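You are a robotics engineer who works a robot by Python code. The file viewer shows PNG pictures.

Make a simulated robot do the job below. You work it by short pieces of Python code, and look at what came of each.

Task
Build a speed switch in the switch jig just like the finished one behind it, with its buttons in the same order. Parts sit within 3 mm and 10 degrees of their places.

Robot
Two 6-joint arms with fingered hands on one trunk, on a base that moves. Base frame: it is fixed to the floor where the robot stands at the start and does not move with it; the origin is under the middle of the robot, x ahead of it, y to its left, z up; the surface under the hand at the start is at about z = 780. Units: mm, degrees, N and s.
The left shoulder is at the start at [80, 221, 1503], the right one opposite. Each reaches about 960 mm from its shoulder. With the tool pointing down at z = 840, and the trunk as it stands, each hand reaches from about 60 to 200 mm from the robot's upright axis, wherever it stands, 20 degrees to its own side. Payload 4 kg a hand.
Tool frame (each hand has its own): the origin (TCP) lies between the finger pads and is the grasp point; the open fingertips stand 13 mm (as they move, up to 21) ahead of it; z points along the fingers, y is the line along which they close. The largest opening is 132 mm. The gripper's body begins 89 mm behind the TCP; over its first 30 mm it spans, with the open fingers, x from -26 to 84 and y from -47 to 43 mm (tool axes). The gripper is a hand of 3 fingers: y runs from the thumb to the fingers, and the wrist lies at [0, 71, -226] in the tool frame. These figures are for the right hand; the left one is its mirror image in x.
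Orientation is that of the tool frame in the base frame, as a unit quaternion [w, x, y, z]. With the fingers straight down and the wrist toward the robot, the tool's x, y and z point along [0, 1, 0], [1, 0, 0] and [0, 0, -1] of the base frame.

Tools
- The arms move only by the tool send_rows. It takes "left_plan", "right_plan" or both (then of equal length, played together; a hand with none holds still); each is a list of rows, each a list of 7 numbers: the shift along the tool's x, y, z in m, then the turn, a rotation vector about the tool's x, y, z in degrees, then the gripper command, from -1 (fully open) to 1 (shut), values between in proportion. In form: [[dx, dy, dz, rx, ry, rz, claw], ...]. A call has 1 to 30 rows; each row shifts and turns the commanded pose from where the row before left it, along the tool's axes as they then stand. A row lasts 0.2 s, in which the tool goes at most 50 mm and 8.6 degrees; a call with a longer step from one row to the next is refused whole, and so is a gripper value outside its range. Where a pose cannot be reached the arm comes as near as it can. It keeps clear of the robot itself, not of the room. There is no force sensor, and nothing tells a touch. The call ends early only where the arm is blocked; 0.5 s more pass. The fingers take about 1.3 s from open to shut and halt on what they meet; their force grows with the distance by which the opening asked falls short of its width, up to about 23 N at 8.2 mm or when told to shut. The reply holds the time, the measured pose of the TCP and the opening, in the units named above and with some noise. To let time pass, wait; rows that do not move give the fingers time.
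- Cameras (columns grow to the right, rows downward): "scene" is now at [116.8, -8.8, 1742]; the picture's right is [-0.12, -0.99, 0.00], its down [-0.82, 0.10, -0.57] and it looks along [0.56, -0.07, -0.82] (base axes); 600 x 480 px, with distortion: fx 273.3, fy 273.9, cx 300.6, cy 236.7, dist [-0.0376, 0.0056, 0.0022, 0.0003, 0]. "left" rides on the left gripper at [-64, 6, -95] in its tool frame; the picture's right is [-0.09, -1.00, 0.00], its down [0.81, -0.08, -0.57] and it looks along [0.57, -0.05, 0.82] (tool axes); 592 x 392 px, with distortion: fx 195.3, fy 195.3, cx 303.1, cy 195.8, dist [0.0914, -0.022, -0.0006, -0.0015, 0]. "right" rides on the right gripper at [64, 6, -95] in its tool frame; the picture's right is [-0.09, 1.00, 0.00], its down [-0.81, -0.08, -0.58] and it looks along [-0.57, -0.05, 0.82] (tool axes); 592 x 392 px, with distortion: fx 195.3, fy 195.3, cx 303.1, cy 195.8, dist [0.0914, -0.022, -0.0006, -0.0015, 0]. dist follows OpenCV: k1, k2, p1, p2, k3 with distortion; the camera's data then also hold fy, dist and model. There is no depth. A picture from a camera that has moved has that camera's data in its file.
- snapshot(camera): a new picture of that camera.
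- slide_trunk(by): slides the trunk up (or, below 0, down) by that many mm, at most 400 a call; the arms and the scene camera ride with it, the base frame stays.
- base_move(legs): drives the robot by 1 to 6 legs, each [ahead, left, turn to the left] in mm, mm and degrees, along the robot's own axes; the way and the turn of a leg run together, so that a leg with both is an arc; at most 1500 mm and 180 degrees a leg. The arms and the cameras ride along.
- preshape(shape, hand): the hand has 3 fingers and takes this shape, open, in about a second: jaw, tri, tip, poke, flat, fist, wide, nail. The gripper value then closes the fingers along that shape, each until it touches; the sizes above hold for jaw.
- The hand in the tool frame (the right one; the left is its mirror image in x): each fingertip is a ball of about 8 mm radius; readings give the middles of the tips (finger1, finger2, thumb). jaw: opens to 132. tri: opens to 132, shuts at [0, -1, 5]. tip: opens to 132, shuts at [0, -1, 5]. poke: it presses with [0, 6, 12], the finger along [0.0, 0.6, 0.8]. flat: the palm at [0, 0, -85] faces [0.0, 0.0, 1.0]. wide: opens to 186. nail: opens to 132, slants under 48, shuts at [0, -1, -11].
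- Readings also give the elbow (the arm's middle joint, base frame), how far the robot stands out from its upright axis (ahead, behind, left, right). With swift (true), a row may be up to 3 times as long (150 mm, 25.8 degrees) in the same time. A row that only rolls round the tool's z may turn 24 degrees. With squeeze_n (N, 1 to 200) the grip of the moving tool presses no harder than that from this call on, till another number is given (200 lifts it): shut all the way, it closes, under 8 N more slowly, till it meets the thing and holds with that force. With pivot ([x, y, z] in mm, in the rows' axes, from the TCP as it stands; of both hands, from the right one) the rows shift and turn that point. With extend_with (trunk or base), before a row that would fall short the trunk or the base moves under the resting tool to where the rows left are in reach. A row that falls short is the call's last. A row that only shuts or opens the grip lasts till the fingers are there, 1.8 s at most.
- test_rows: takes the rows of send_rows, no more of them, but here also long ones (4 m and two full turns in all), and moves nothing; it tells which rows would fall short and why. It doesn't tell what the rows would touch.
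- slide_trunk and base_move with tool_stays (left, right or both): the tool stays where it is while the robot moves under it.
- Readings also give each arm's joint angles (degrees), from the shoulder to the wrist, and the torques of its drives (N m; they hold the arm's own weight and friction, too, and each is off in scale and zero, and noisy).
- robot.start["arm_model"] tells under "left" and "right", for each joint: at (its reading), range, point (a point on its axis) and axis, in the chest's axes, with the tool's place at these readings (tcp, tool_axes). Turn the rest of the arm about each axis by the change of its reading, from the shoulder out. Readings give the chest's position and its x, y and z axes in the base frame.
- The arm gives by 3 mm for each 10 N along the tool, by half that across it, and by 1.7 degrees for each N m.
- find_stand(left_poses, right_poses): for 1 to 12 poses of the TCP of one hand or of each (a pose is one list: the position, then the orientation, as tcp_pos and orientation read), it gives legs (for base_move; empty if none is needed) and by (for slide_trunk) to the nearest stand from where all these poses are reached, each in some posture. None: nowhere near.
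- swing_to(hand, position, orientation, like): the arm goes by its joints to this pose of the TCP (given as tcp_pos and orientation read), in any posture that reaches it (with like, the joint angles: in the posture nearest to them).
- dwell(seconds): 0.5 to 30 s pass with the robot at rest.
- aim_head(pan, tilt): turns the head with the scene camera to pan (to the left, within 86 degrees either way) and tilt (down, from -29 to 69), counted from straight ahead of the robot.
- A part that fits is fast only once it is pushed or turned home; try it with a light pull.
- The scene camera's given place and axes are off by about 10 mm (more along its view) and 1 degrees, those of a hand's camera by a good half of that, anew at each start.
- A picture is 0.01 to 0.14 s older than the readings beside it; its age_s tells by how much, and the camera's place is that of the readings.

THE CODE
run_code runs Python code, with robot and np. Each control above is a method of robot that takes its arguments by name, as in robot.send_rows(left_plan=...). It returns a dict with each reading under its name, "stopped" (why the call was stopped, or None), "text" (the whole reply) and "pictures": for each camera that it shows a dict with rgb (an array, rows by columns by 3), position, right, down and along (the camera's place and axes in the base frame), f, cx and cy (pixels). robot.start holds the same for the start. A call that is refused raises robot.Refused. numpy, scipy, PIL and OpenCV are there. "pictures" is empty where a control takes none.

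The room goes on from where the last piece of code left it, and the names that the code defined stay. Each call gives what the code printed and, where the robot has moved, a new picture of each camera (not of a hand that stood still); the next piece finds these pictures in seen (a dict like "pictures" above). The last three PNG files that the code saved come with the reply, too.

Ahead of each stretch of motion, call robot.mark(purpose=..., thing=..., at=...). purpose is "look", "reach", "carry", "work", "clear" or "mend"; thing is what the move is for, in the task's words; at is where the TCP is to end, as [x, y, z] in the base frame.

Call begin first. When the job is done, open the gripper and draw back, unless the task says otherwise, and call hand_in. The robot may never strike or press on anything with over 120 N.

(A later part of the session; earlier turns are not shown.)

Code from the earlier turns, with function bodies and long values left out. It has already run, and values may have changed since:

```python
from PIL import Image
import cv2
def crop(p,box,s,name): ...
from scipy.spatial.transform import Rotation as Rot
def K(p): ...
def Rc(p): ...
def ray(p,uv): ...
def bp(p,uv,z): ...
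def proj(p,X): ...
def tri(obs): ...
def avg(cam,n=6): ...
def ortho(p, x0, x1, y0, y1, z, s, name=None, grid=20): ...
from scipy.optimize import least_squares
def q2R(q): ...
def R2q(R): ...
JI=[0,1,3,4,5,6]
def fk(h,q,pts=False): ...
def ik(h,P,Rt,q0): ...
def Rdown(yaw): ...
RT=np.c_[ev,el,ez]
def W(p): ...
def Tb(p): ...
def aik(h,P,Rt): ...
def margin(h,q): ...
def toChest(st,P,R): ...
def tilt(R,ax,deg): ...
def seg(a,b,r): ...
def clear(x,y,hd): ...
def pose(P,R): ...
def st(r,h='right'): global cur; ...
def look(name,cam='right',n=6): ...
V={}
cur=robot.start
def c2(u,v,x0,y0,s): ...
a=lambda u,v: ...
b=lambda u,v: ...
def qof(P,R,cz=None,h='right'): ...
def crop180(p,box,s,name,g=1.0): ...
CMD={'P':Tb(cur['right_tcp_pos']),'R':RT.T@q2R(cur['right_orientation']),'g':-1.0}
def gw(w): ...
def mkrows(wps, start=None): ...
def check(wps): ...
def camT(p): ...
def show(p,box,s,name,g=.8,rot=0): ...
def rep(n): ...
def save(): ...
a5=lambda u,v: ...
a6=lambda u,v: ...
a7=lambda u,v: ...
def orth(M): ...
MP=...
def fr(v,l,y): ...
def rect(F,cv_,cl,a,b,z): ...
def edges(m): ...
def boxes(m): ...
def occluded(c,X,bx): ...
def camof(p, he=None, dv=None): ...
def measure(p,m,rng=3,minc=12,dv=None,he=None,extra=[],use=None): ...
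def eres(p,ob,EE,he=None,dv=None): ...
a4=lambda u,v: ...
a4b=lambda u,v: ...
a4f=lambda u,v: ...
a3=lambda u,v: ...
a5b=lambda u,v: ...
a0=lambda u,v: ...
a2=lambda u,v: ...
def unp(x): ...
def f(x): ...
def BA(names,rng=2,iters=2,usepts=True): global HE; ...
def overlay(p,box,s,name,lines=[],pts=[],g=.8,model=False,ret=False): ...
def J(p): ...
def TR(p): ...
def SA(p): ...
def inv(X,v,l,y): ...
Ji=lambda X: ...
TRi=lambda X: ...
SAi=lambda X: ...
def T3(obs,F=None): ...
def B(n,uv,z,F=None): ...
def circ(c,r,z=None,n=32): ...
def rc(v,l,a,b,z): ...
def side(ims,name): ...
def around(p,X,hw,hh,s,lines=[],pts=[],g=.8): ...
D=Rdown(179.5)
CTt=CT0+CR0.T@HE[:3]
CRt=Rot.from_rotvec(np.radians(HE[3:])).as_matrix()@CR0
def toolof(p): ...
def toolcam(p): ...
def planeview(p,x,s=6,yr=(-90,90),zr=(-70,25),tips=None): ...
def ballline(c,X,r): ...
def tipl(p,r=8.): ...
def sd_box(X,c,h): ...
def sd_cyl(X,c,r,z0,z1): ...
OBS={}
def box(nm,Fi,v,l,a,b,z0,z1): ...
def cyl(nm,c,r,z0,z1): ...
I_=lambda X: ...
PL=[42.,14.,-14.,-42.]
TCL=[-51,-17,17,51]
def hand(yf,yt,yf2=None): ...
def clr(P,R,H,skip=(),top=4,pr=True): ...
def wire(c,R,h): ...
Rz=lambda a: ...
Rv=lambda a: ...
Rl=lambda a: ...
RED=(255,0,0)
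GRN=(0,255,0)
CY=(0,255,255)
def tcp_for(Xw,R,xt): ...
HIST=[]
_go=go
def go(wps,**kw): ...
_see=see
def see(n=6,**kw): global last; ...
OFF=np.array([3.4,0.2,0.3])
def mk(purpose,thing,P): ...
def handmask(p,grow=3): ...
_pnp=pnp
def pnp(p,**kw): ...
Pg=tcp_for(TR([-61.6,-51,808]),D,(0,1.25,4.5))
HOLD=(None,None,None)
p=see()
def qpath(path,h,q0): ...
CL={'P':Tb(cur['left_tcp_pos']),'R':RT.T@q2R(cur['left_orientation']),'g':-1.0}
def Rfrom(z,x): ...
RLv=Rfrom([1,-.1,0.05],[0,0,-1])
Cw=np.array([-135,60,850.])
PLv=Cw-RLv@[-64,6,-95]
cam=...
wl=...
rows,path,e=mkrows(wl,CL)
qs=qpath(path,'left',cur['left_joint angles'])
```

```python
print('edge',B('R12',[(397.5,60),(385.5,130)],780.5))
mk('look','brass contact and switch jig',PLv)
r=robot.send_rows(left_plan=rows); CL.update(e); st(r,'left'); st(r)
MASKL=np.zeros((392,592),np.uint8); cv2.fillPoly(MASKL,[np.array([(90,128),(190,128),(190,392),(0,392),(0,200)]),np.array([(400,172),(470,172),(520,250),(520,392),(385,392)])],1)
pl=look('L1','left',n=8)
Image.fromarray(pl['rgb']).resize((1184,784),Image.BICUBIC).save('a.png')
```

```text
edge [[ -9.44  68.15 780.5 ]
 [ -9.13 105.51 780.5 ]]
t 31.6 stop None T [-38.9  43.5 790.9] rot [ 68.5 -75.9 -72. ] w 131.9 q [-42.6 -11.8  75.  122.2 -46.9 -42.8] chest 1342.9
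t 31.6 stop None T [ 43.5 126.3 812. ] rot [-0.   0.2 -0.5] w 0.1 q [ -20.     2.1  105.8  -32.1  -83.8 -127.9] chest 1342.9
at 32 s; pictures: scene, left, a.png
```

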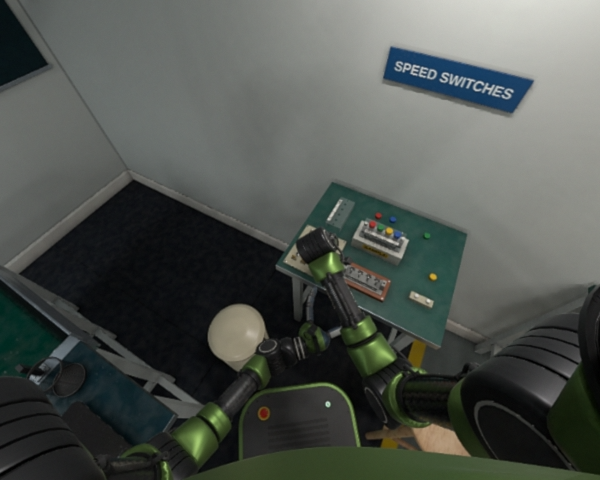

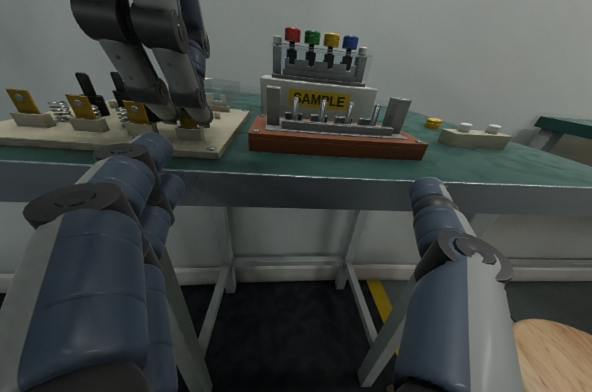

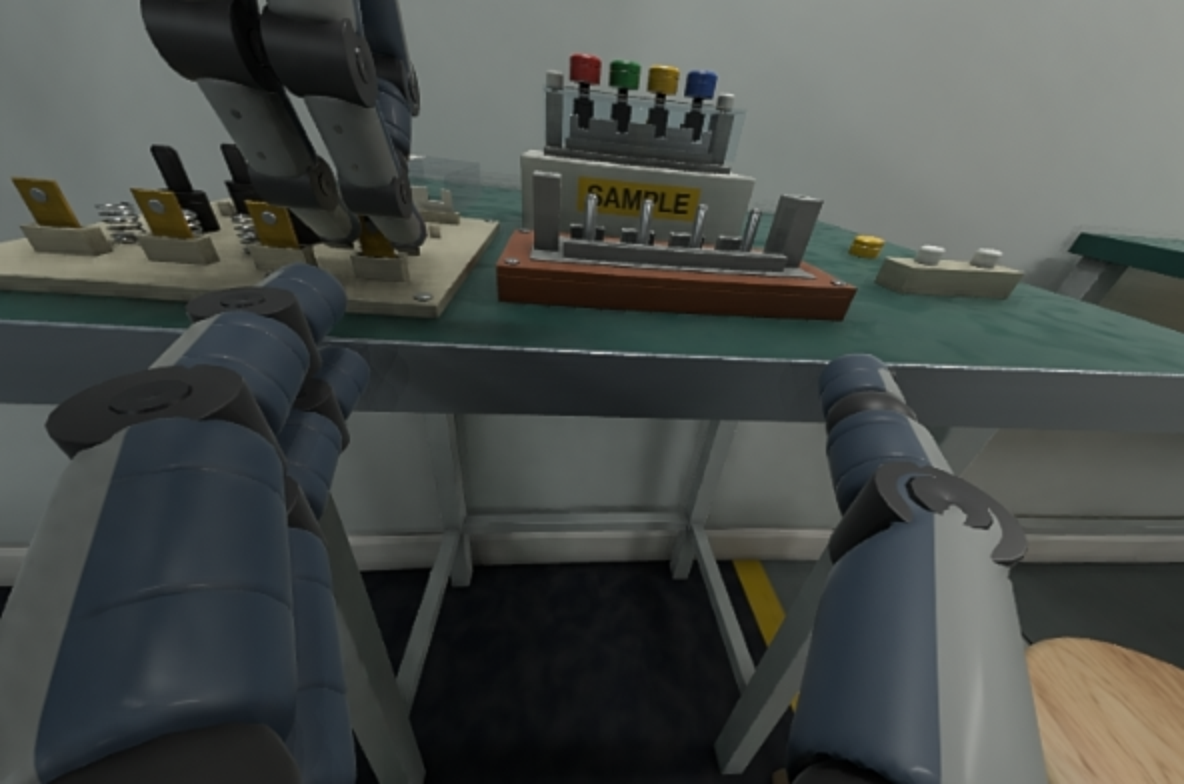

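```python
pl=look('L1','left',n=16)
_camof=camof
def camof(p,he=None,dv=None):
    if 'fix' in p:
        c,R=p['fix']; dv=p.get('dv',np.zeros(6)) if dv is None else dv
        c=c+dv[:3]; R=R@Rot.from_rotvec(np.radians(dv[3:])).as_matrix().T
        return dict(position=c,right=R[0],down=R[1],along=R[2],f=p['f'],fy=p['fy'],cx=p['cx'],cy=p['cy'],dist=p['dist'],rgb=p['rgb'])
    return _camof(p,he,dv)
c,R=camT(pl); pl['fix']=(c,orth(R)); pl['mask']=MASKL
h2=lambda u,v:((u+.5)/2-.5,(v+.5)/2-.5)
X3=np.array([J([-38.8,82.6,797.3]),J([-38.8,-82.6,797.3]),TR([-87.7,-77.8,786.6]),TR([87.7,-77.8,786.6]),SA([-41.8,84.5,829.8]),SA([-41.8,-84.5,829.8]),TR([-62.4,57,811]),TR([-62.4,23,811]),J([-9.8,68.7,829.3]),J([-9.8,-68.7,829.3])])
U=np.array([h2(497,265),h2(856,287),h2(437,306),h2(499,221),h2(521,154),h2(754,178),h2(11,178),h2(131,189),h2(532,174),h2(824,200)])
s=least_squares(lambda x:np.r_[(proj(camof(pl,None,x),X3)-U).ravel(),x[:3]/6,x[3:]/.7],np.zeros(6)); print(s.x,s.fun[:20].round(1)); pl['dv']=s.x
def pnpL(p,rng=2,extra=[],sig=(6,.7)):
    dv=p['dv'].copy(); d0=dv.copy(); EE=np.array([e[0] for e in edges(MP)])
    for rg in (rng,1.25):
        ob=measure(p,MP,rg,dv=dv,extra=extra,use=['jo','post','tray','ped'])
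        def f(x):
            r=eres(p,ob,EE,None,x)/.3
            return np.r_[np.sign(r)*np.sqrt(np.log1p(r*r))*.6,(x-d0)[:3]/sig[0],(x-d0)[3:]/sig[1]]
        s=least_squares(f,dv); dv=s.x
    p['dv']=dv; r=eres(p,ob,EE); print(' pnpL n',len(ob),'med',np.median(np.abs(r)).round(2),'dv',dv,'sd',np.sqrt(np.diag(np.linalg.inv(s.jac.T@s.jac))))
pnpL(pl)
LJ=[(J(rc(16.9,l,3.3,8.9,805.2)),GRN) for l in PL]+[(J(circ((0,l,821.1),1.75)),RED) for l in PL]+[(J(rc(-17.1,0,3.8,55,805)),GRN)]
LT=[(w,RED) for l in TCL for w in wire(TR([-61.6,l,799]),Rz(-.5),np.array([.8,6,12]))]
overlay(pl,(235,15,440,170),6.5,'a.png',LJ,model=True)
overlay(pl,(0,50,260,170),5.5,'b.png',LT,model=True)
overlay(pl,(140,80,230,150),14,'c.png',g=.6)
```

```text
[ 0.42 -4.13 -2.77  0.02  0.25  0.2 ] [-0.1 -0.3  0.2  0.1  0.3 -0.1  0.  -0.1 -0.5  0.1  0.7  0.2 -0.   0.1 -0.1  0.1  0.5 -0.  -0.7 -0. ]
 pnpL n 241 med 0.12 dv [ 1.5  -4.59 -3.87 -0.17 -0.06  0.28] sd [0.42 0.4  0.28 0.03 0.06 0.09]
at 32 s; pictures: a.png, b.png, c.png
```

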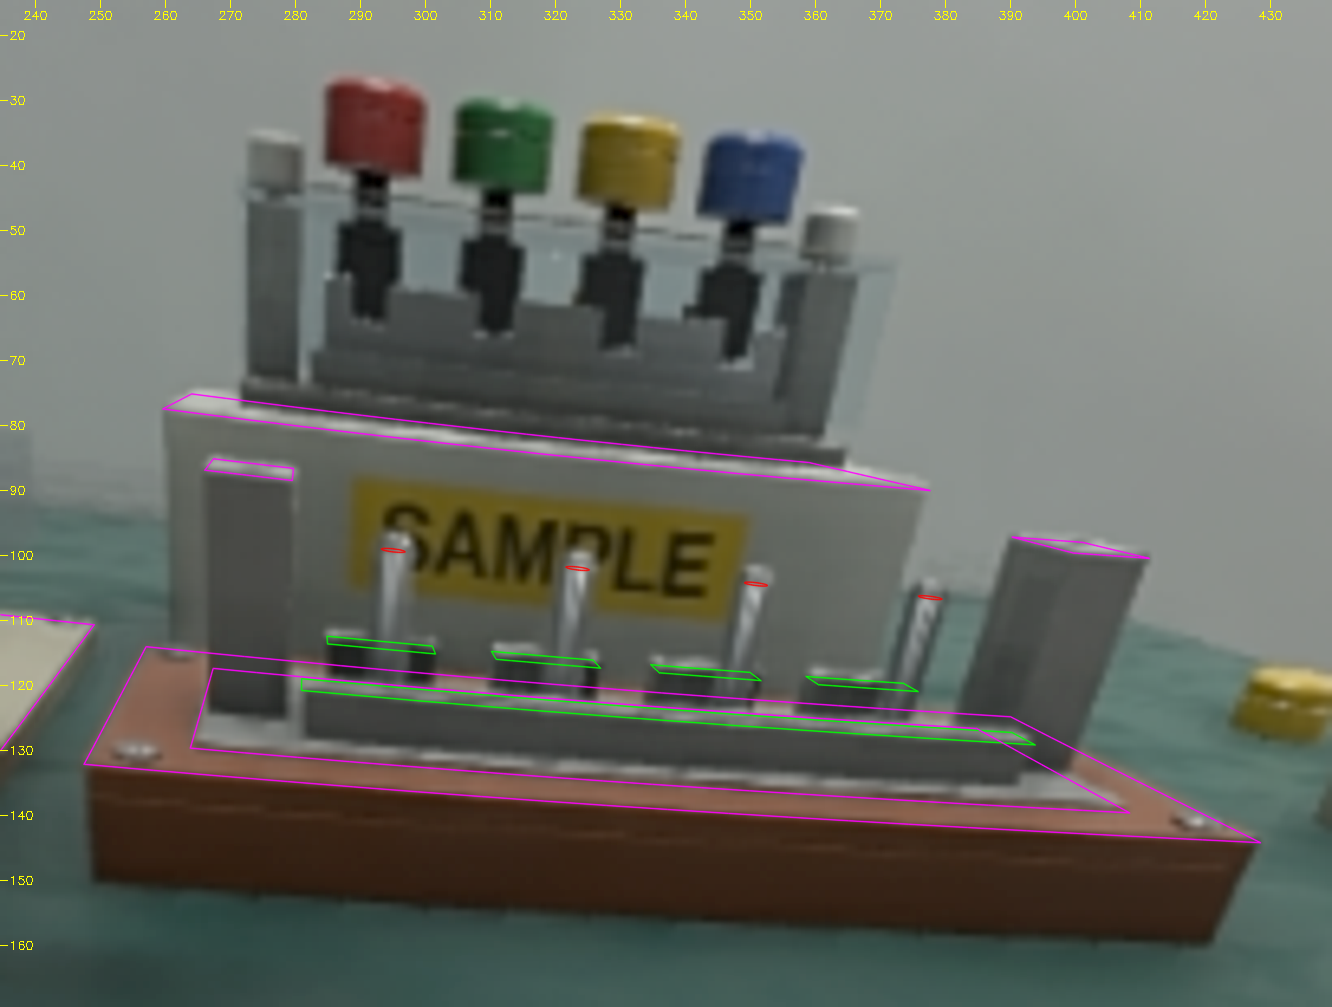

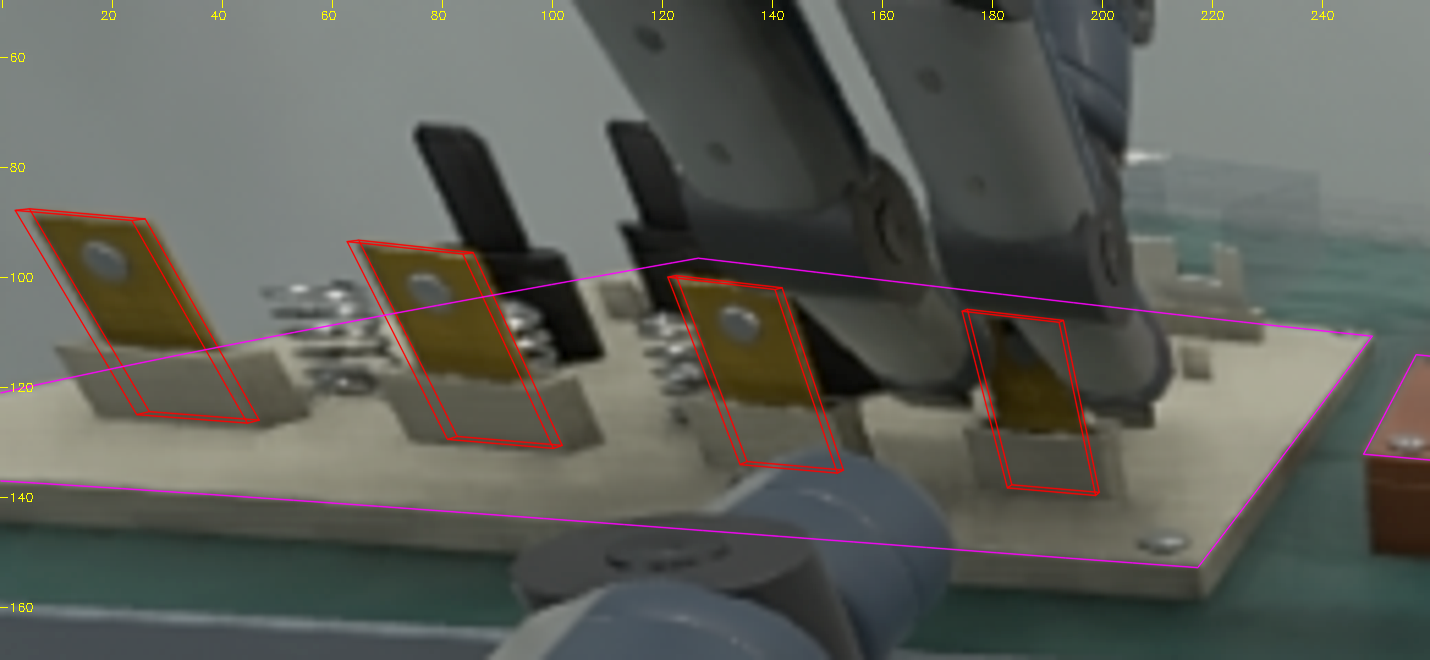

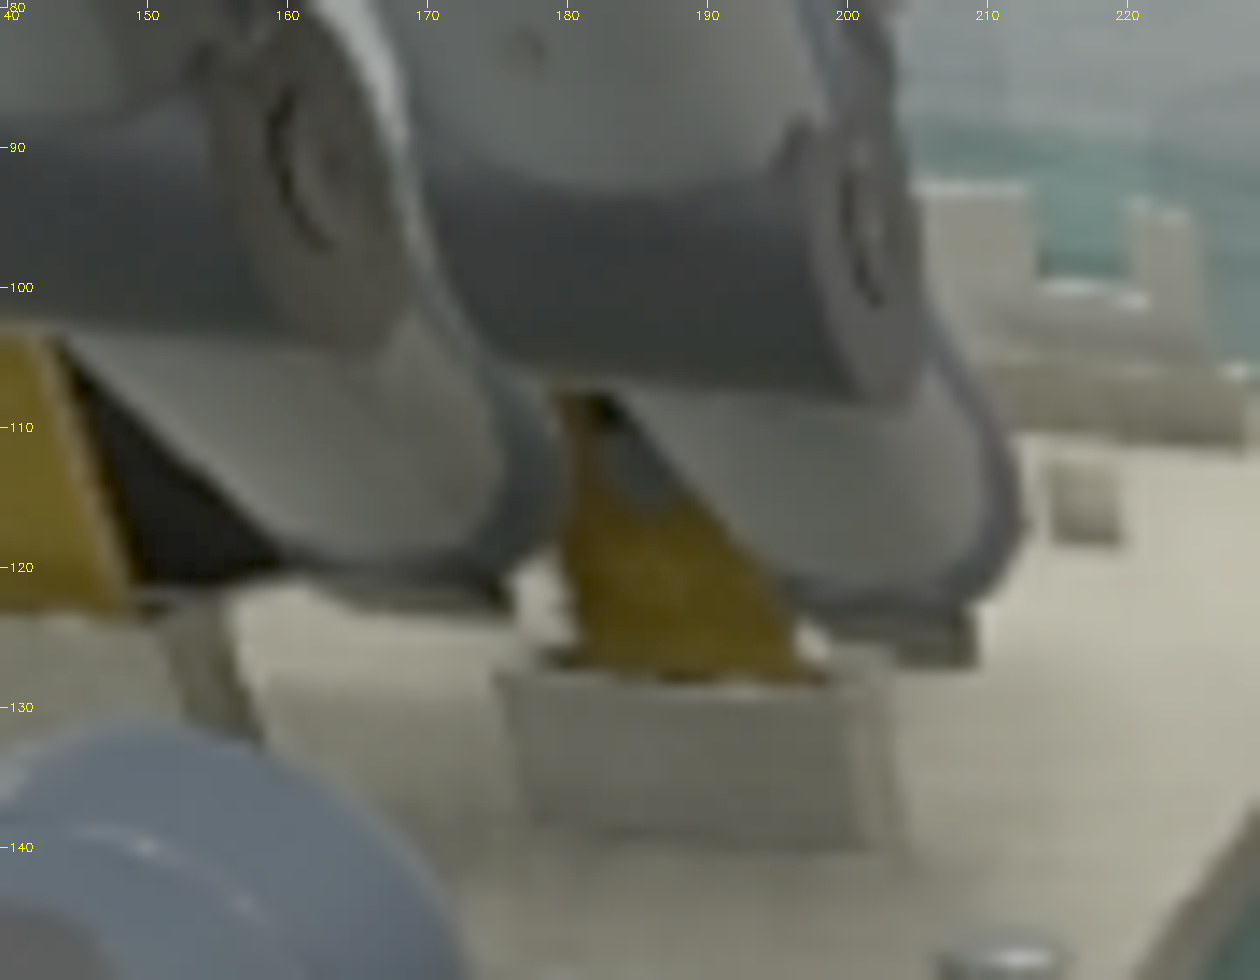

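```python
NL=[2]
def seeL(n=10):
    global lastL
    nm='L%d'%NL[0]; NL[0]+=1; p=look(nm,'left',n=n); p['fix']=V['L1']['fix']; p['dv']=lastL['dv'].copy(); m=MASKL.copy()
    if last is not None:
        t=last['tips']; H=hand(t[0][1],t[2][1],t[1][1]); c=camof(p)
        for s in H:
            X=last['P']+last['R']@s[:3]; d=(X-c['position'])@c['along']; u=proj(c,X)
            if d>20 and abs(u).max()<2000: cv2.circle(m,(int(u[0]),int(u[1])),int(195*(s[3]+4)/d*1.3),1,-1)
    p['mask']=m; pnpL(p,rng=2,sig=(.3,.05)); lastL=p; return p
lastL=pl
mk('carry','brass contact',J([16.9,-42,828]))
r=go([(CMD['P']+[0,0,14],D,None,7),(CMD['P']+[0,0,30],D,None,16)])
p=see(); pl=seeL()
Xc=p['P']+p['R']@[0,1.25,13.5]
side([around(pl,Xc,32,32,10,g=.6),around(pl,Xc,32,32,10,[(w,RED) for w in wire(Xc,Rz(-.5),np.array([.8,6,12]))],g=.6)],'a.png')
overlay(p,(260,120,380,250),8,'b.png',g=.6)
```

```text
t 32.8 stop None T [ 45.  126.2 843.3] rot [-0.   0.2 -0.5] w 0.1 q [ -20.     3.3  109.6  -31.9  -88.  -130.5] chest 1342.9
 pnp n 180 med 0.07 dv [-1.22  1.3  -0.65 -0.    0.03 -0.05] sd [0.11 0.12 0.15]
  R14 tool [ 42.45 126.79 842.31] cmd-tool [3.5  0.27 1.37] roterr [-0.    0.32  0.04] tips [[11.9, 4.3, 3.8], [-11.6, 3.7, 4.1], [0.1, -6.2, 3.8]]
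 pnpL n 240 med 0.12 dv [ 1.63 -4.67 -3.78 -0.15 -0.07  0.25] sd [0.23 0.16 0.14 0.02 0.03 0.04]
at 33 s; pictures: scene, right, a.png, b.png
```

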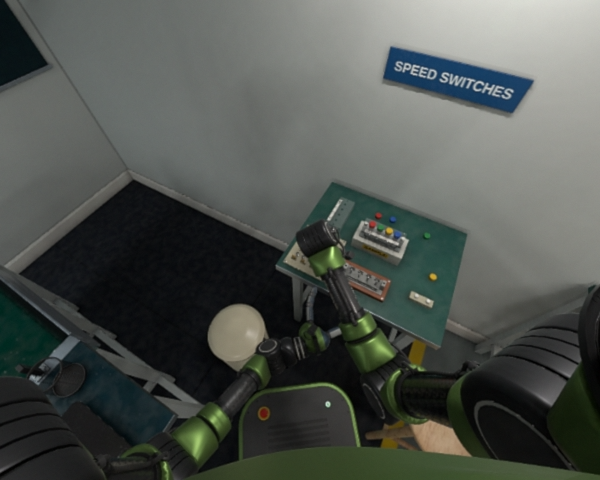

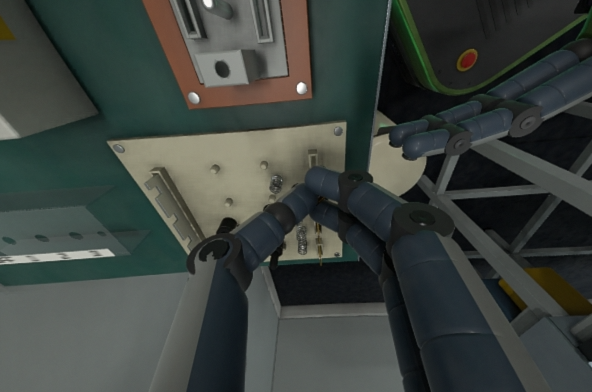

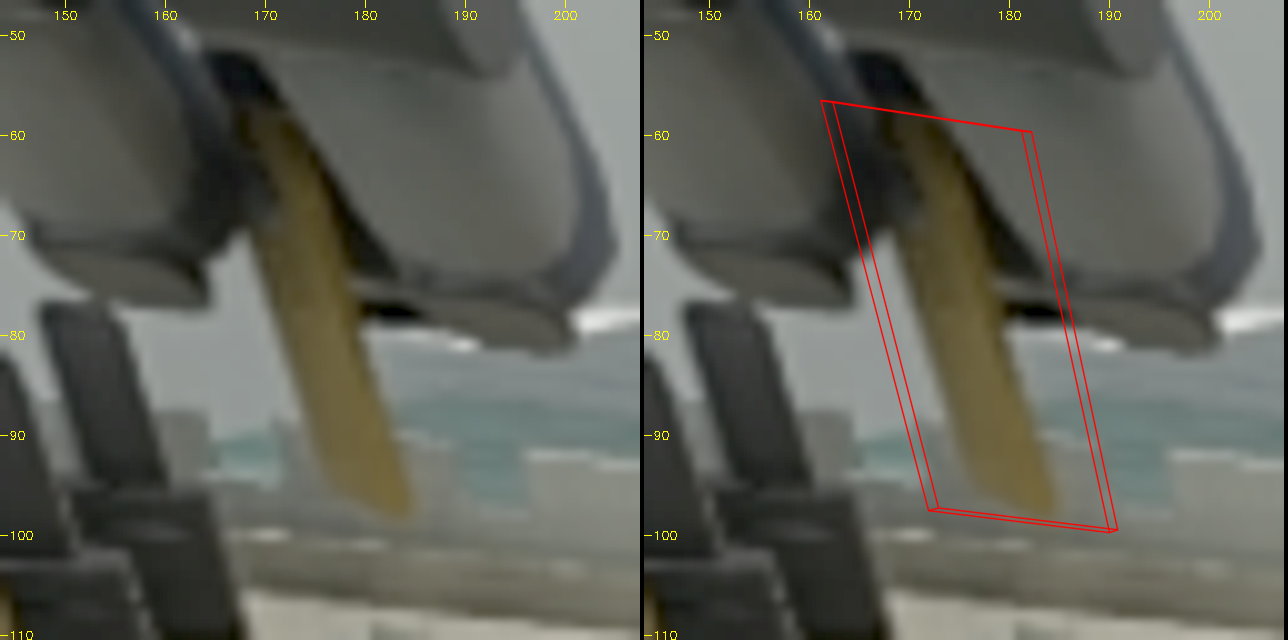

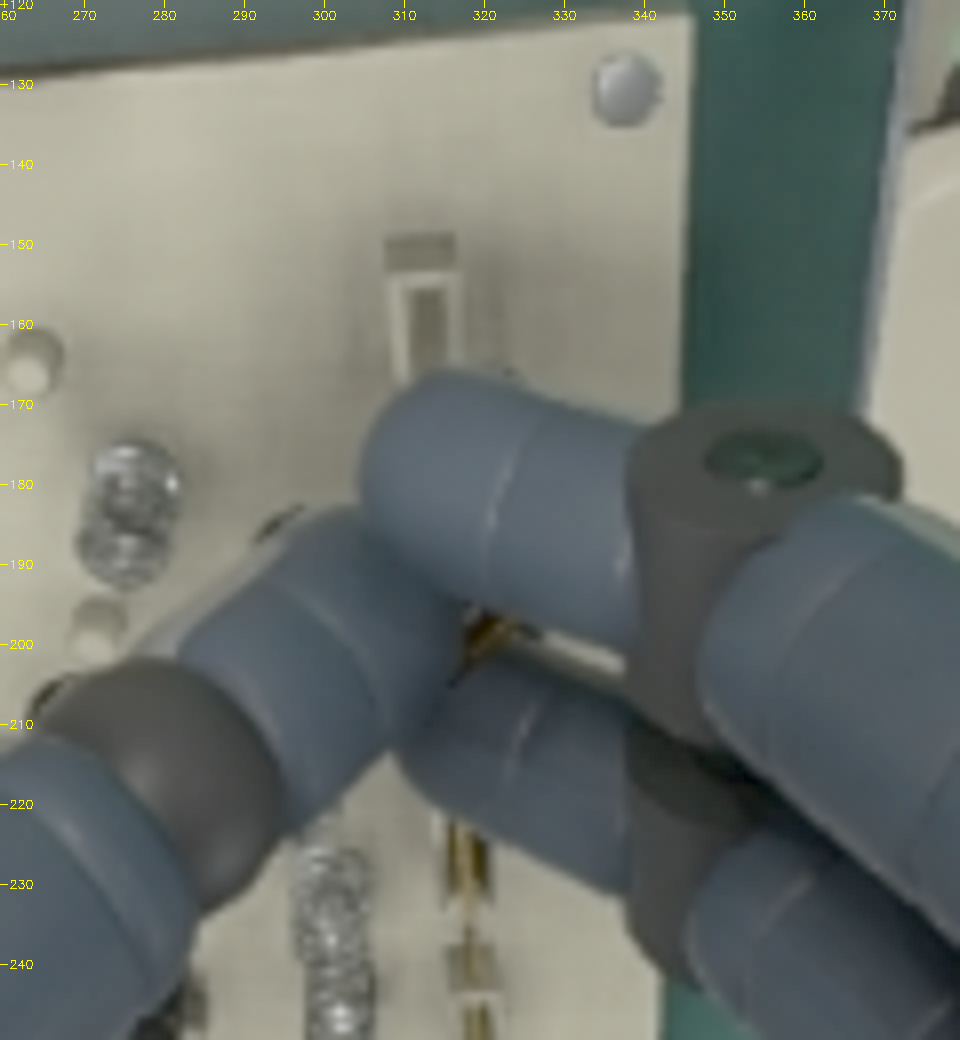

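```python
from scipy.ndimage import gaussian_filter
from scipy.spatial import ConvexHull
PH=np.array([.75,6,12])
CORN=np.array([[a,b,c] for a in(-1,1) for b in(-1,1) for c in(-1,1)],float)
def softpoly(uv,U,Vv,sig=.7):
    from scipy.special import ndtr
    eq=ConvexHull(uv).equations; d=-(U[...,None]*eq[:,0]+Vv[...,None]*eq[:,1]+eq[:,2])
    return ndtr(d.min(-1)/sig)
def plate_world(x,P,R):
    # x: centre (tool), rotvec (deg, tool) from the plain grasp (thickness along tool y, width along x, length along z)
    Rp=R@Rot.from_rotvec(np.radians(x[3:6])).as_matrix()@np.array([[0,1,0],[1,0,0],[0,0,-1.]]); return P+R@x[:3],Rp
def yel(p): a=p['rgb'].astype(float); return ((a[...,0]+a[...,1])/2-a[...,2])
def prep(pl,pr,x,zmin=14.5,m=5):
    c=camof(pl); C,Rp=plate_world(x,pr['P'],pr['R']); uv=proj(c,C+(CORN*PH)@Rp.T)
    lo=np.floor(uv.min(0)-m).astype(int); hi=np.ceil(uv.max(0)+m).astype(int); lo=np.maximum(lo,0)
    U,Vv=np.meshgrid(np.arange(lo[0],hi[0]),np.arange(lo[1],hi[1])); Y=yel(pl)[Vv,U]
    # keep only the pixels below the fingertips
    d=ray(c,np.c_[U.ravel(),Vv.ravel()]); t=((C-c['position'])@[1,0,0])/d[:,0]; X=c['position']+d*t[:,None]
    ok=(((X-pr['P'])@pr['R'])[:,2]>zmin).reshape(U.shape)
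    return c,U,Vv,Y,ok,pr
def fitplate(views,x0,prior,tops=[]):
    x=np.array(x0,float)
    for sig in (2.,.75):
        Dd=[prep(pl,pr,x) for pl,pr in views]
        def f(x):
            r=[]
            for c,U,Vv,Y,ok,pr in Dd:
                C,Rp=plate_world(x,pr['P'],pr['R']); M=softpoly(proj(c,C+(CORN*PH)@Rp.T),U,Vv,sig)[ok]
                Yy=(gaussian_filter(Y,np.sqrt(sig*sig-.56)) if sig>1 else Y)[ok]; vv=(Vv[ok]-Vv.mean())/20
                A=np.c_[M,M*vv,1-M,(1-M)*vv]; co=np.linalg.lstsq(A,Yy,rcond=None)[0]; r.append((A@co-Yy)/abs(co[0]-co[2]+1e-6)/.2)
            return np.r_[np.concatenate(r),prior(x)]
        s=least_squares(f,x,x_scale=[1,1,1,4,4,4],diff_step=None); x=s.x
    print('plate',x,'sd',np.sqrt(np.diag(np.linalg.inv(s.jac.T@s.jac))),'rms',np.sqrt(np.mean(s.fun**2)).round(2)); return x
def pinchprior(pr,fi,topuv=None):
    t=pr['tips']; th=np.array([0,t[2][1],4.]); fg=np.array([12. if fi==0 else -12.,t[fi][1],4.5]); mid=th+(fg-th)*.525
    def f(x):
        C,Rp=plate_world(x,np.zeros(3),np.eye(3)); r=[(mid-C)@Rp[:,0]/.4,x[3]/6,x[4]/6,(x[2]-13.5)/1.]
        for uv in (topuv or []):
            a,b=proj(toolcam(pr),C+np.array([[0,-6,12],[0,6,12]])@Rp.T); n=(b-a)/np.linalg.norm(b-a); r.append((n[0]*(uv[1]-a[1])-n[1]*(uv[0]-a[0]))/.7)
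        return np.array(r)
    return f
def showplate(x,views,name):
    ims=[]
    for pl,pr in views:
        C,Rp=plate_world(x,pr['P'],pr['R']); L=[(w,RED) for w in wire(C,Rp,PH)]
        ims+=[around(pl,C,22,30,10,L,g=.6)]
    ims+=[around(pr,C,30,30,10,L,g=.6)]; side(ims,name)
xp=fitplate([(pl,p)],[-1,2,13.5,0,0,48],pinchprior(p,1,[(318,202.5),(323,197.5)]))
showplate(xp,[(pl,p)],'a.png')
def hand_for_plate(x,Cb,Rw,bottom=True):
    C,Rp=plate_world(x,np.zeros(3),np.eye(3)); R=Rw@Rp.T
    return np.array(Cb)-R@(C-Rp[:,2]*12),R
for flip in (0,180):
  for tl in (0,-5,-10,-14,10):
    P,R=hand_for_plate(xp,TR([-61.6,-51,792]),Rv(tl)@Rz(-.5+flip)); q=qof(P,R); print(flip,tl,'yaw',np.degrees(np.arctan2(R[1,1],R[0,1])).round(),q[JI].round())
```

```text
plate [ 2.31  8.54 15.54  4.64  4.66 51.43] sd [0.69 1.6  0.4  2.63 2.99 0.73] rms 0.53
0 0 yaw 51.0 [ -16.   17.   87.   -8. -142.   -3.]
0 -5 yaw 51.0 [ -17.   20.   83.  -11. -144.   -2.]
0 -10 yaw 51.0 [ -19.   22.   77.  -13. -146.   -1.]
0 -14 yaw 51.0 [ -20.   25.   73.  -15. -147.   -0.]
0 10 yaw 50.0 [ -12.   12.   95.   -2. -138.   -5.]
180 0 yaw -129.0 [ -9.   2. 108.  10. -72. 175.]
180 -5 yaw -129.0 [-11.   4. 105.   5. -76. 177.]
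180 -10 yaw -130.0 [-13.   7. 103.   1. -79. 178.]
180 -14 yaw -130.0 [-15.   9. 100.  -2. -82. 178.]
180 10 yaw -129.0 [ -4.  -3. 110.  20. -65. 170.]
at 33 s; pictures: a.png
```

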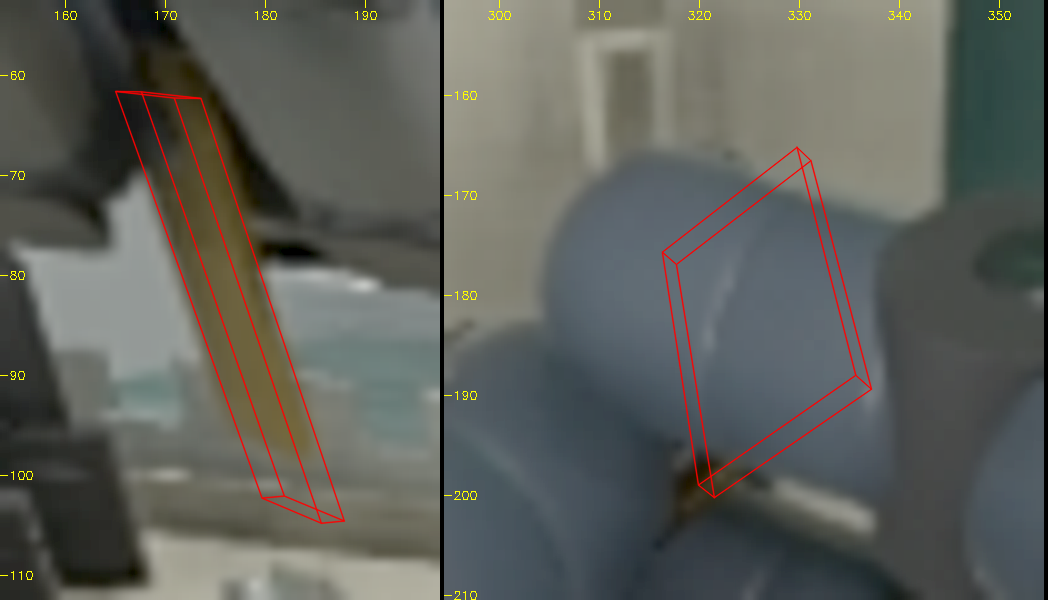

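```python
def sd_peg(X,c):
    z=np.clip(X[...,2],790,821.3); return np.sqrt((X[...,0]-c[0])**2+(X[...,1]-c[1])**2+(X[...,2]-z)**2)-2.75
for i,l in enumerate(PL):
    OBS['peg%d'%i]=(lambda c:(lambda X:sd_peg(X,c)))(J([0,l,0])); box('rim%d'%i,Ji,16.9,l,3.3,8.9,790,806)
del OBS['tc0']
xp=np.array([-2.5,2.5,13.5,0,0,49.]); showplate(xp,[(pl,p)],'a.png')
Hs=hand(4.0,-6.3)
for lean in (0,6,10):
  for zb in (804,802):
    P,R=hand_for_plate(xp,J([16.9,42,zb]),Rl(lean)@Rz(179.5)); q=qof(P,R); print(lean,zb,P,q[JI].round(),end=' '); clr(P,R,Hs,top=3)
P1=np.array([60,100,900.]); q1=qof(P1,D)
P2,R2=hand_for_plate(xp,J([16.9,42,870]),Rl(6)@Rz(179.5)); q2=qof(P2,R2); print(q1,q2)
A=np.array(cur['chest axes']); c0=np.array(cur['chest position'])
for t in np.linspace(0,1,9):
    X,Rr=fk('right',q1+(q2-q1)*t); X=Tb(A.T@X+c0); print(X.round(),np.linalg.norm(X-(P1+(P2-P1)*t)).round())
```

```text
0 804 [ 97.43  40.08 829.5 ] [  4.  -3. 114.  12. -73. 163.] [(-1.1, 'peg0', 'f2:2'), (1.8, 'post1', 'f2:0'), (11.2, 'rim0', 'th:0')]
0 802 [ 97.43  40.08 827.5 ] [  4.  -3. 114.  12. -73. 163.] [(-2.6, 'peg0', 'f2:2'), (1.8, 'post1', 'f2:0'), (9.2, 'rim0', 'th:0')]
6 804 [100.08  40.08 828.99] [  6.   1. 110.  15. -78. 163.] [(1.3, 'peg0', 'f2:1'), (1.8, 'post1', 'f2:0'), (10.9, 'rim0', 'th:0')]
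6 802 [100.08  40.08 826.99] [  6.   1. 110.  15. -78. 163.] [(0.1, 'peg0', 'f2:2'), (1.8, 'post1', 'f2:0'), (9.0, 'rim0', 'th:0')]
10 804 [101.8   40.08 828.5 ] [  7.   3. 108.  17. -82. 164.] [(2.1, 'post1', 'f2:0'), (2.9, 'peg0', 'f2:1'), (10.7, 'rim0', 'th:0')]
10 802 [101.8   40.08 826.5 ] [  7.   3. 108.  17. -81. 164.] [(1.8, 'peg0', 'f2:2'), (2.1, 'post1', 'f2:0'), (8.9, 'rim0', 'th:0')]
[ -15.63    5.26    0.    117.19  -30.12  -94.2  -138.81] [  6.15   4.41   0.   117.98  14.77 -89.08 166.24]
[ 60. 100. 900.] 0.0
[ 76. 157. 912.] 67.0
[119. 187. 944.] 122.0
[172. 175. 976.] 158.0
[214. 127. 987.] 171.0
[225.  67. 970.] 158.0
[201.  22. 935.] 122.0
[152.  12. 903.] 67.0
[100.  40. 895.] 0.0
at 33 s; pictures: a.png
```

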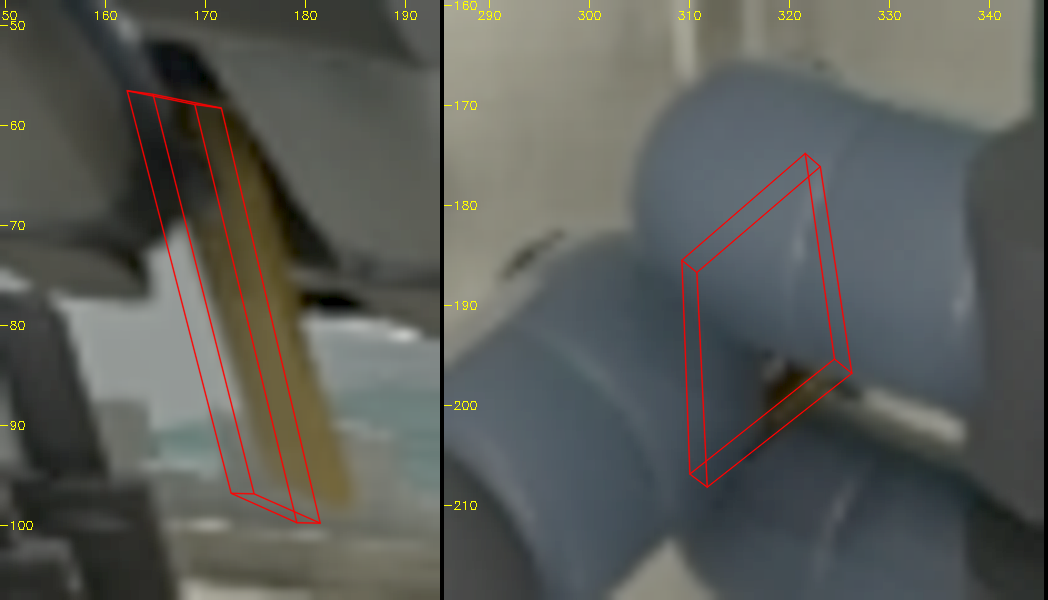

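```python
def tipl2(pc,pr,rs=(7.6,7.6,8.4)): return [(ballline(camof(pc),pr['P']+pr['R']@t,r),CY) for t,r in zip(pr['tips'],rs)]
p=see(n=24); pl=seeL(24)
ims=[]
for xx in ([-0.5,4,13.5,0,0,49.],):
    C,Rp=plate_world(np.array(xx),p['P'],p['R']); L=[(w,RED) for w in wire(C,Rp,PH)]
    side([around(pl,C,38,36,10,L+tipl2(pl,p),g=.55),around(p,C+[0,0,10],28,36,10,L+tipl2(p,p),g=.55)],'a.png')
overlay(p,(305,185,335,215),30,'b.png',g=.45)
```

```text
pnp n 180 med 0.07 dv [-1.22  1.3  -0.66 -0.    0.03 -0.05] sd [0.11 0.12 0.15]
  R15 tool [ 42.45 126.8  842.31] cmd-tool [3.49 0.27 1.38] roterr [-0.    0.32  0.04] tips [[11.9, 4.3, 3.8], [-11.6, 3.7, 4.1], [0.1, -6.2, 3.8]]
 pnpL n 238 med 0.12 dv [ 1.67 -4.65 -3.78 -0.15 -0.07  0.24] sd [0.23 0.17 0.14 0.02 0.03 0.04]
at 33 s; pictures: a.png, b.png
```

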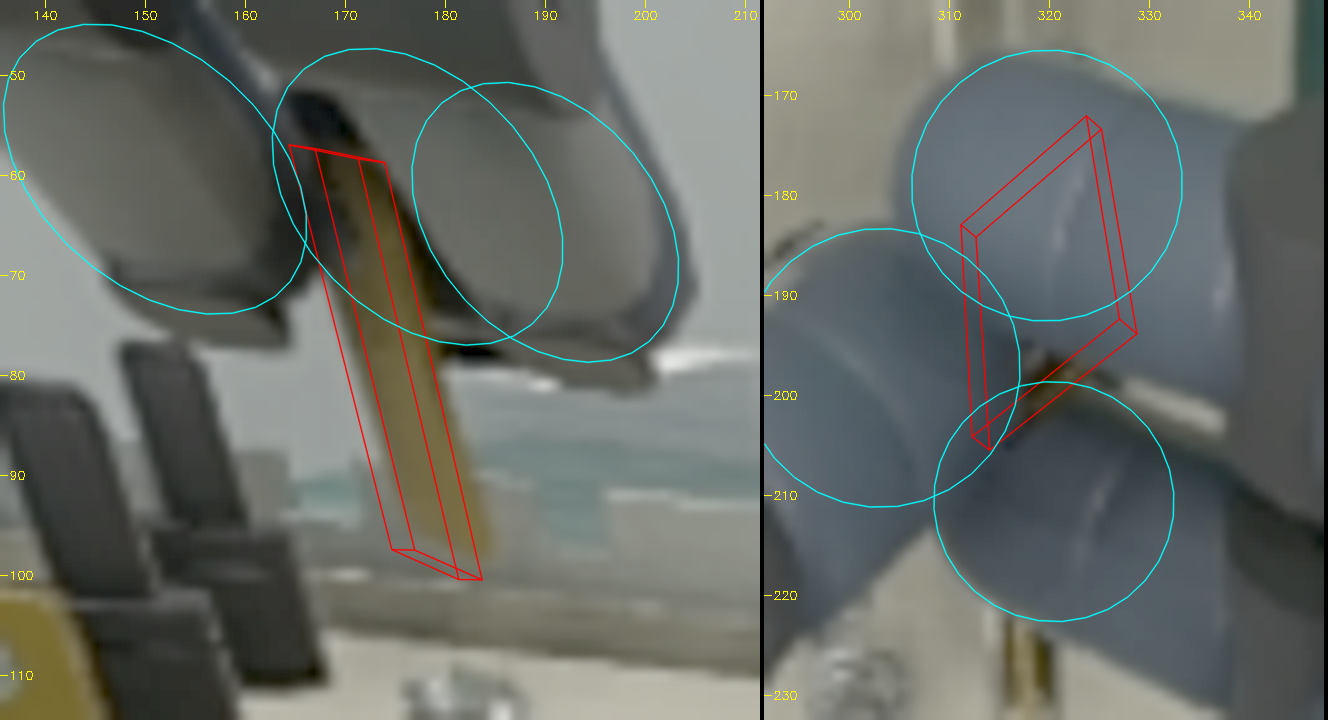

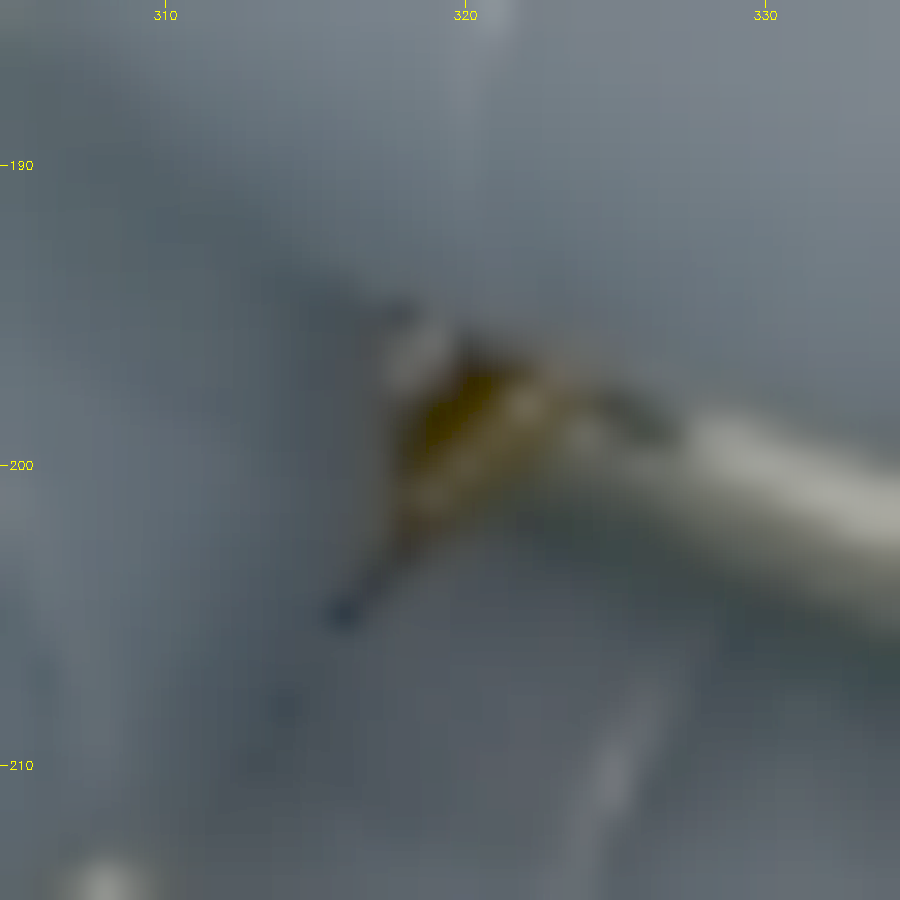

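```python
xp=np.array([0.5,5,12.6,0,0,49.])
def place_with_R(x,Cb,R):
    C,Rp=plate_world(x,np.zeros(3),R); return np.array(Cb)-(C-Rp[:,2]*12)
for yaw in (215,217,219,221):
    R=Rv(-10)@Rdown(yaw); P=place_with_R(xp,TR([-61.6,-51,792]),R); print(yaw,P,qof(P,R)[JI].round(1),end=' '); clr(P,R,Hs,top=3)
Rb=Rv(-10)@Rdown(218); Pb=place_with_R(xp,TR([-61.6,-51,803]),Rb)
mk('mend','brass contact',Pb)
r=go([(Pb+[3.5,.3,1]+[0,0,4],Rb,None,20,7),(Pb+[3.5,.3,1],Rb,None,4)])
p=see(n=12); pl=seeL(16)
C,Rp=plate_world(xp,p['P'],p['R']); L=[(w,RED) for w in wire(C,Rp,PH)]+[(TR(rc(-61.6,-51,1.9,7.6,795)),GRN)]
side([around(pl,C,36,36,10,L,g=.55),around(p,C,30,36,10,L,g=.55)],'a.png')
```

```text
215 [ 45.01 134.4  815.66] [ -18.8    4.8  103.5  -17.2  -77.8 -165. ] [(7.1, 'tc1', 'f2:0'), (8.5, 'trim0', 'f2:0'), (11.2, 'trim1', 'f2:0')]
217 [ 44.9  134.53 815.63] [ -18.5    4.7  103.7  -15.8  -77.4 -167.1] [(7.4, 'tc1', 'f2:0'), (8.5, 'trim0', 'f2:0'), (11.4, 'trim1', 'f2:0')]
219 [ 44.78 134.66 815.61] [ -18.2    4.6  103.8  -14.3  -77.2 -169.2] [(7.8, 'tc1', 'f2:0'), (8.6, 'trim0', 'f2:0'), (11.6, 'trim1', 'f2:0')]
221 [ 44.65 134.78 815.59] [ -17.9    4.5  103.9  -12.8  -76.9 -171.4] [(8.2, 'tc1', 'f2:0'), (8.6, 'trim0', 'f2:0'), (11.9, 'trim1', 'f2:0')]
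t 34.8 stop None T [ 48.3 132.8 827.4] rot [-9.6  3.5 37.9] w 0.1 q [ -18.     4.6  106.1  -14.6  -79.2 -169.1] chest 1343.0
 pnp n 179 med 0.09 dv [ 0.05 -0.51  0.34  0.01  0.04 -0.05] sd [0.17 0.1  0.09]
  R16 tool [ 45.53 133.16 826.81] cmd-tool [2.8  1.73 0.81] roterr [0.07 0.1  0.19] tips [[12.4, 3.5, 5.2], [-11.6, 3.7, 4.1], [0.1, -6.2, 3.8]]
 pnpL n 239 med 0.12 dv [ 1.73 -4.66 -3.75 -0.13 -0.07  0.23] sd [0.23 0.17 0.14 0.02 0.03 0.04]
at 35 s; pictures: scene, right, a.png
```

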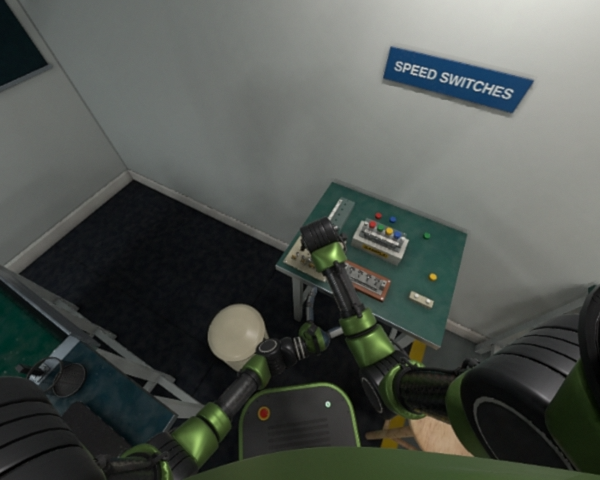

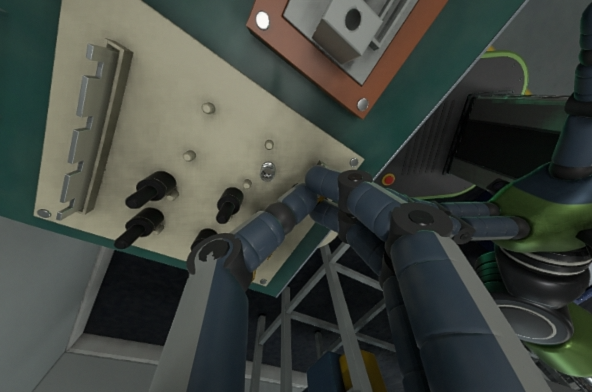

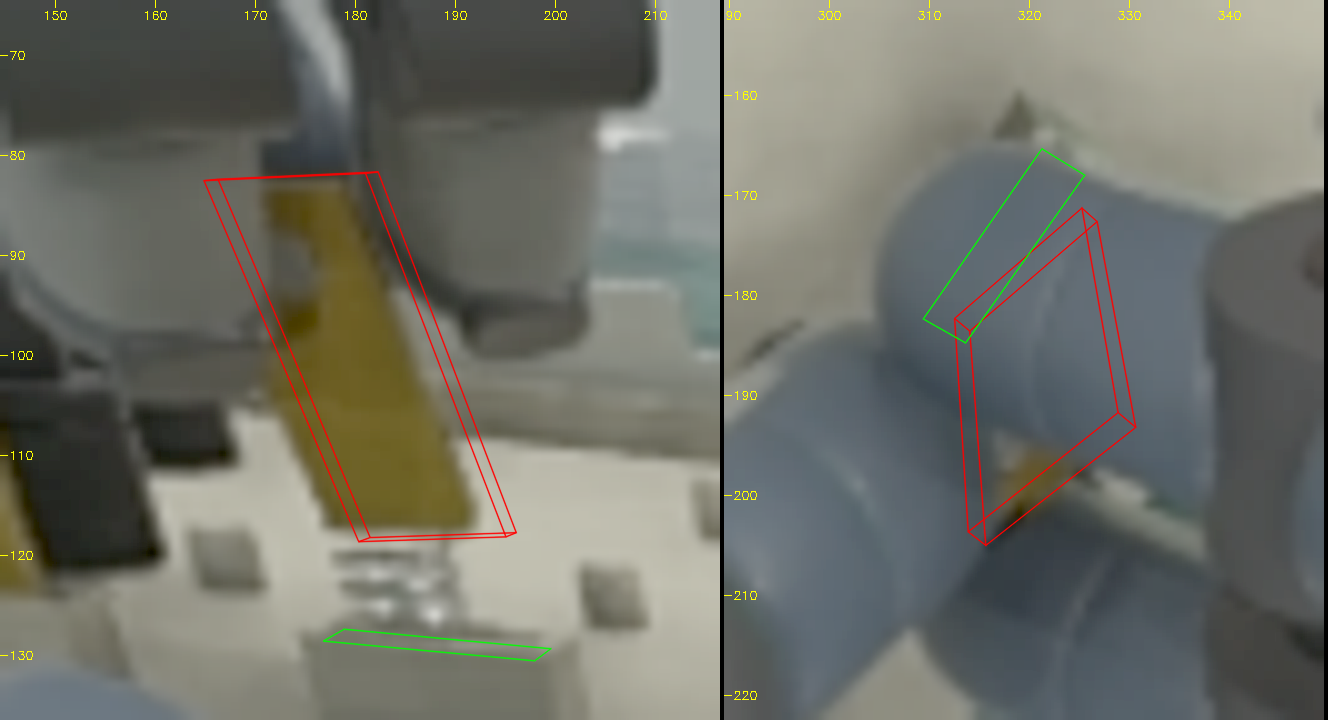

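```python
side([overlay(V['R15'],(300,180,340,215),18,None,g=.5,ret=True),overlay(V['R16'],(300,180,340,215),18,None,g=.5,ret=True)],'a.png')
side([around(pl,C,40,36,10,tipl2(pl,p),g=.55),overlay(pl,(165,75,205,135),12,None,g=.6,ret=True)],'b.png')
```

```text
at 35 s; pictures: a.png, b.png
```

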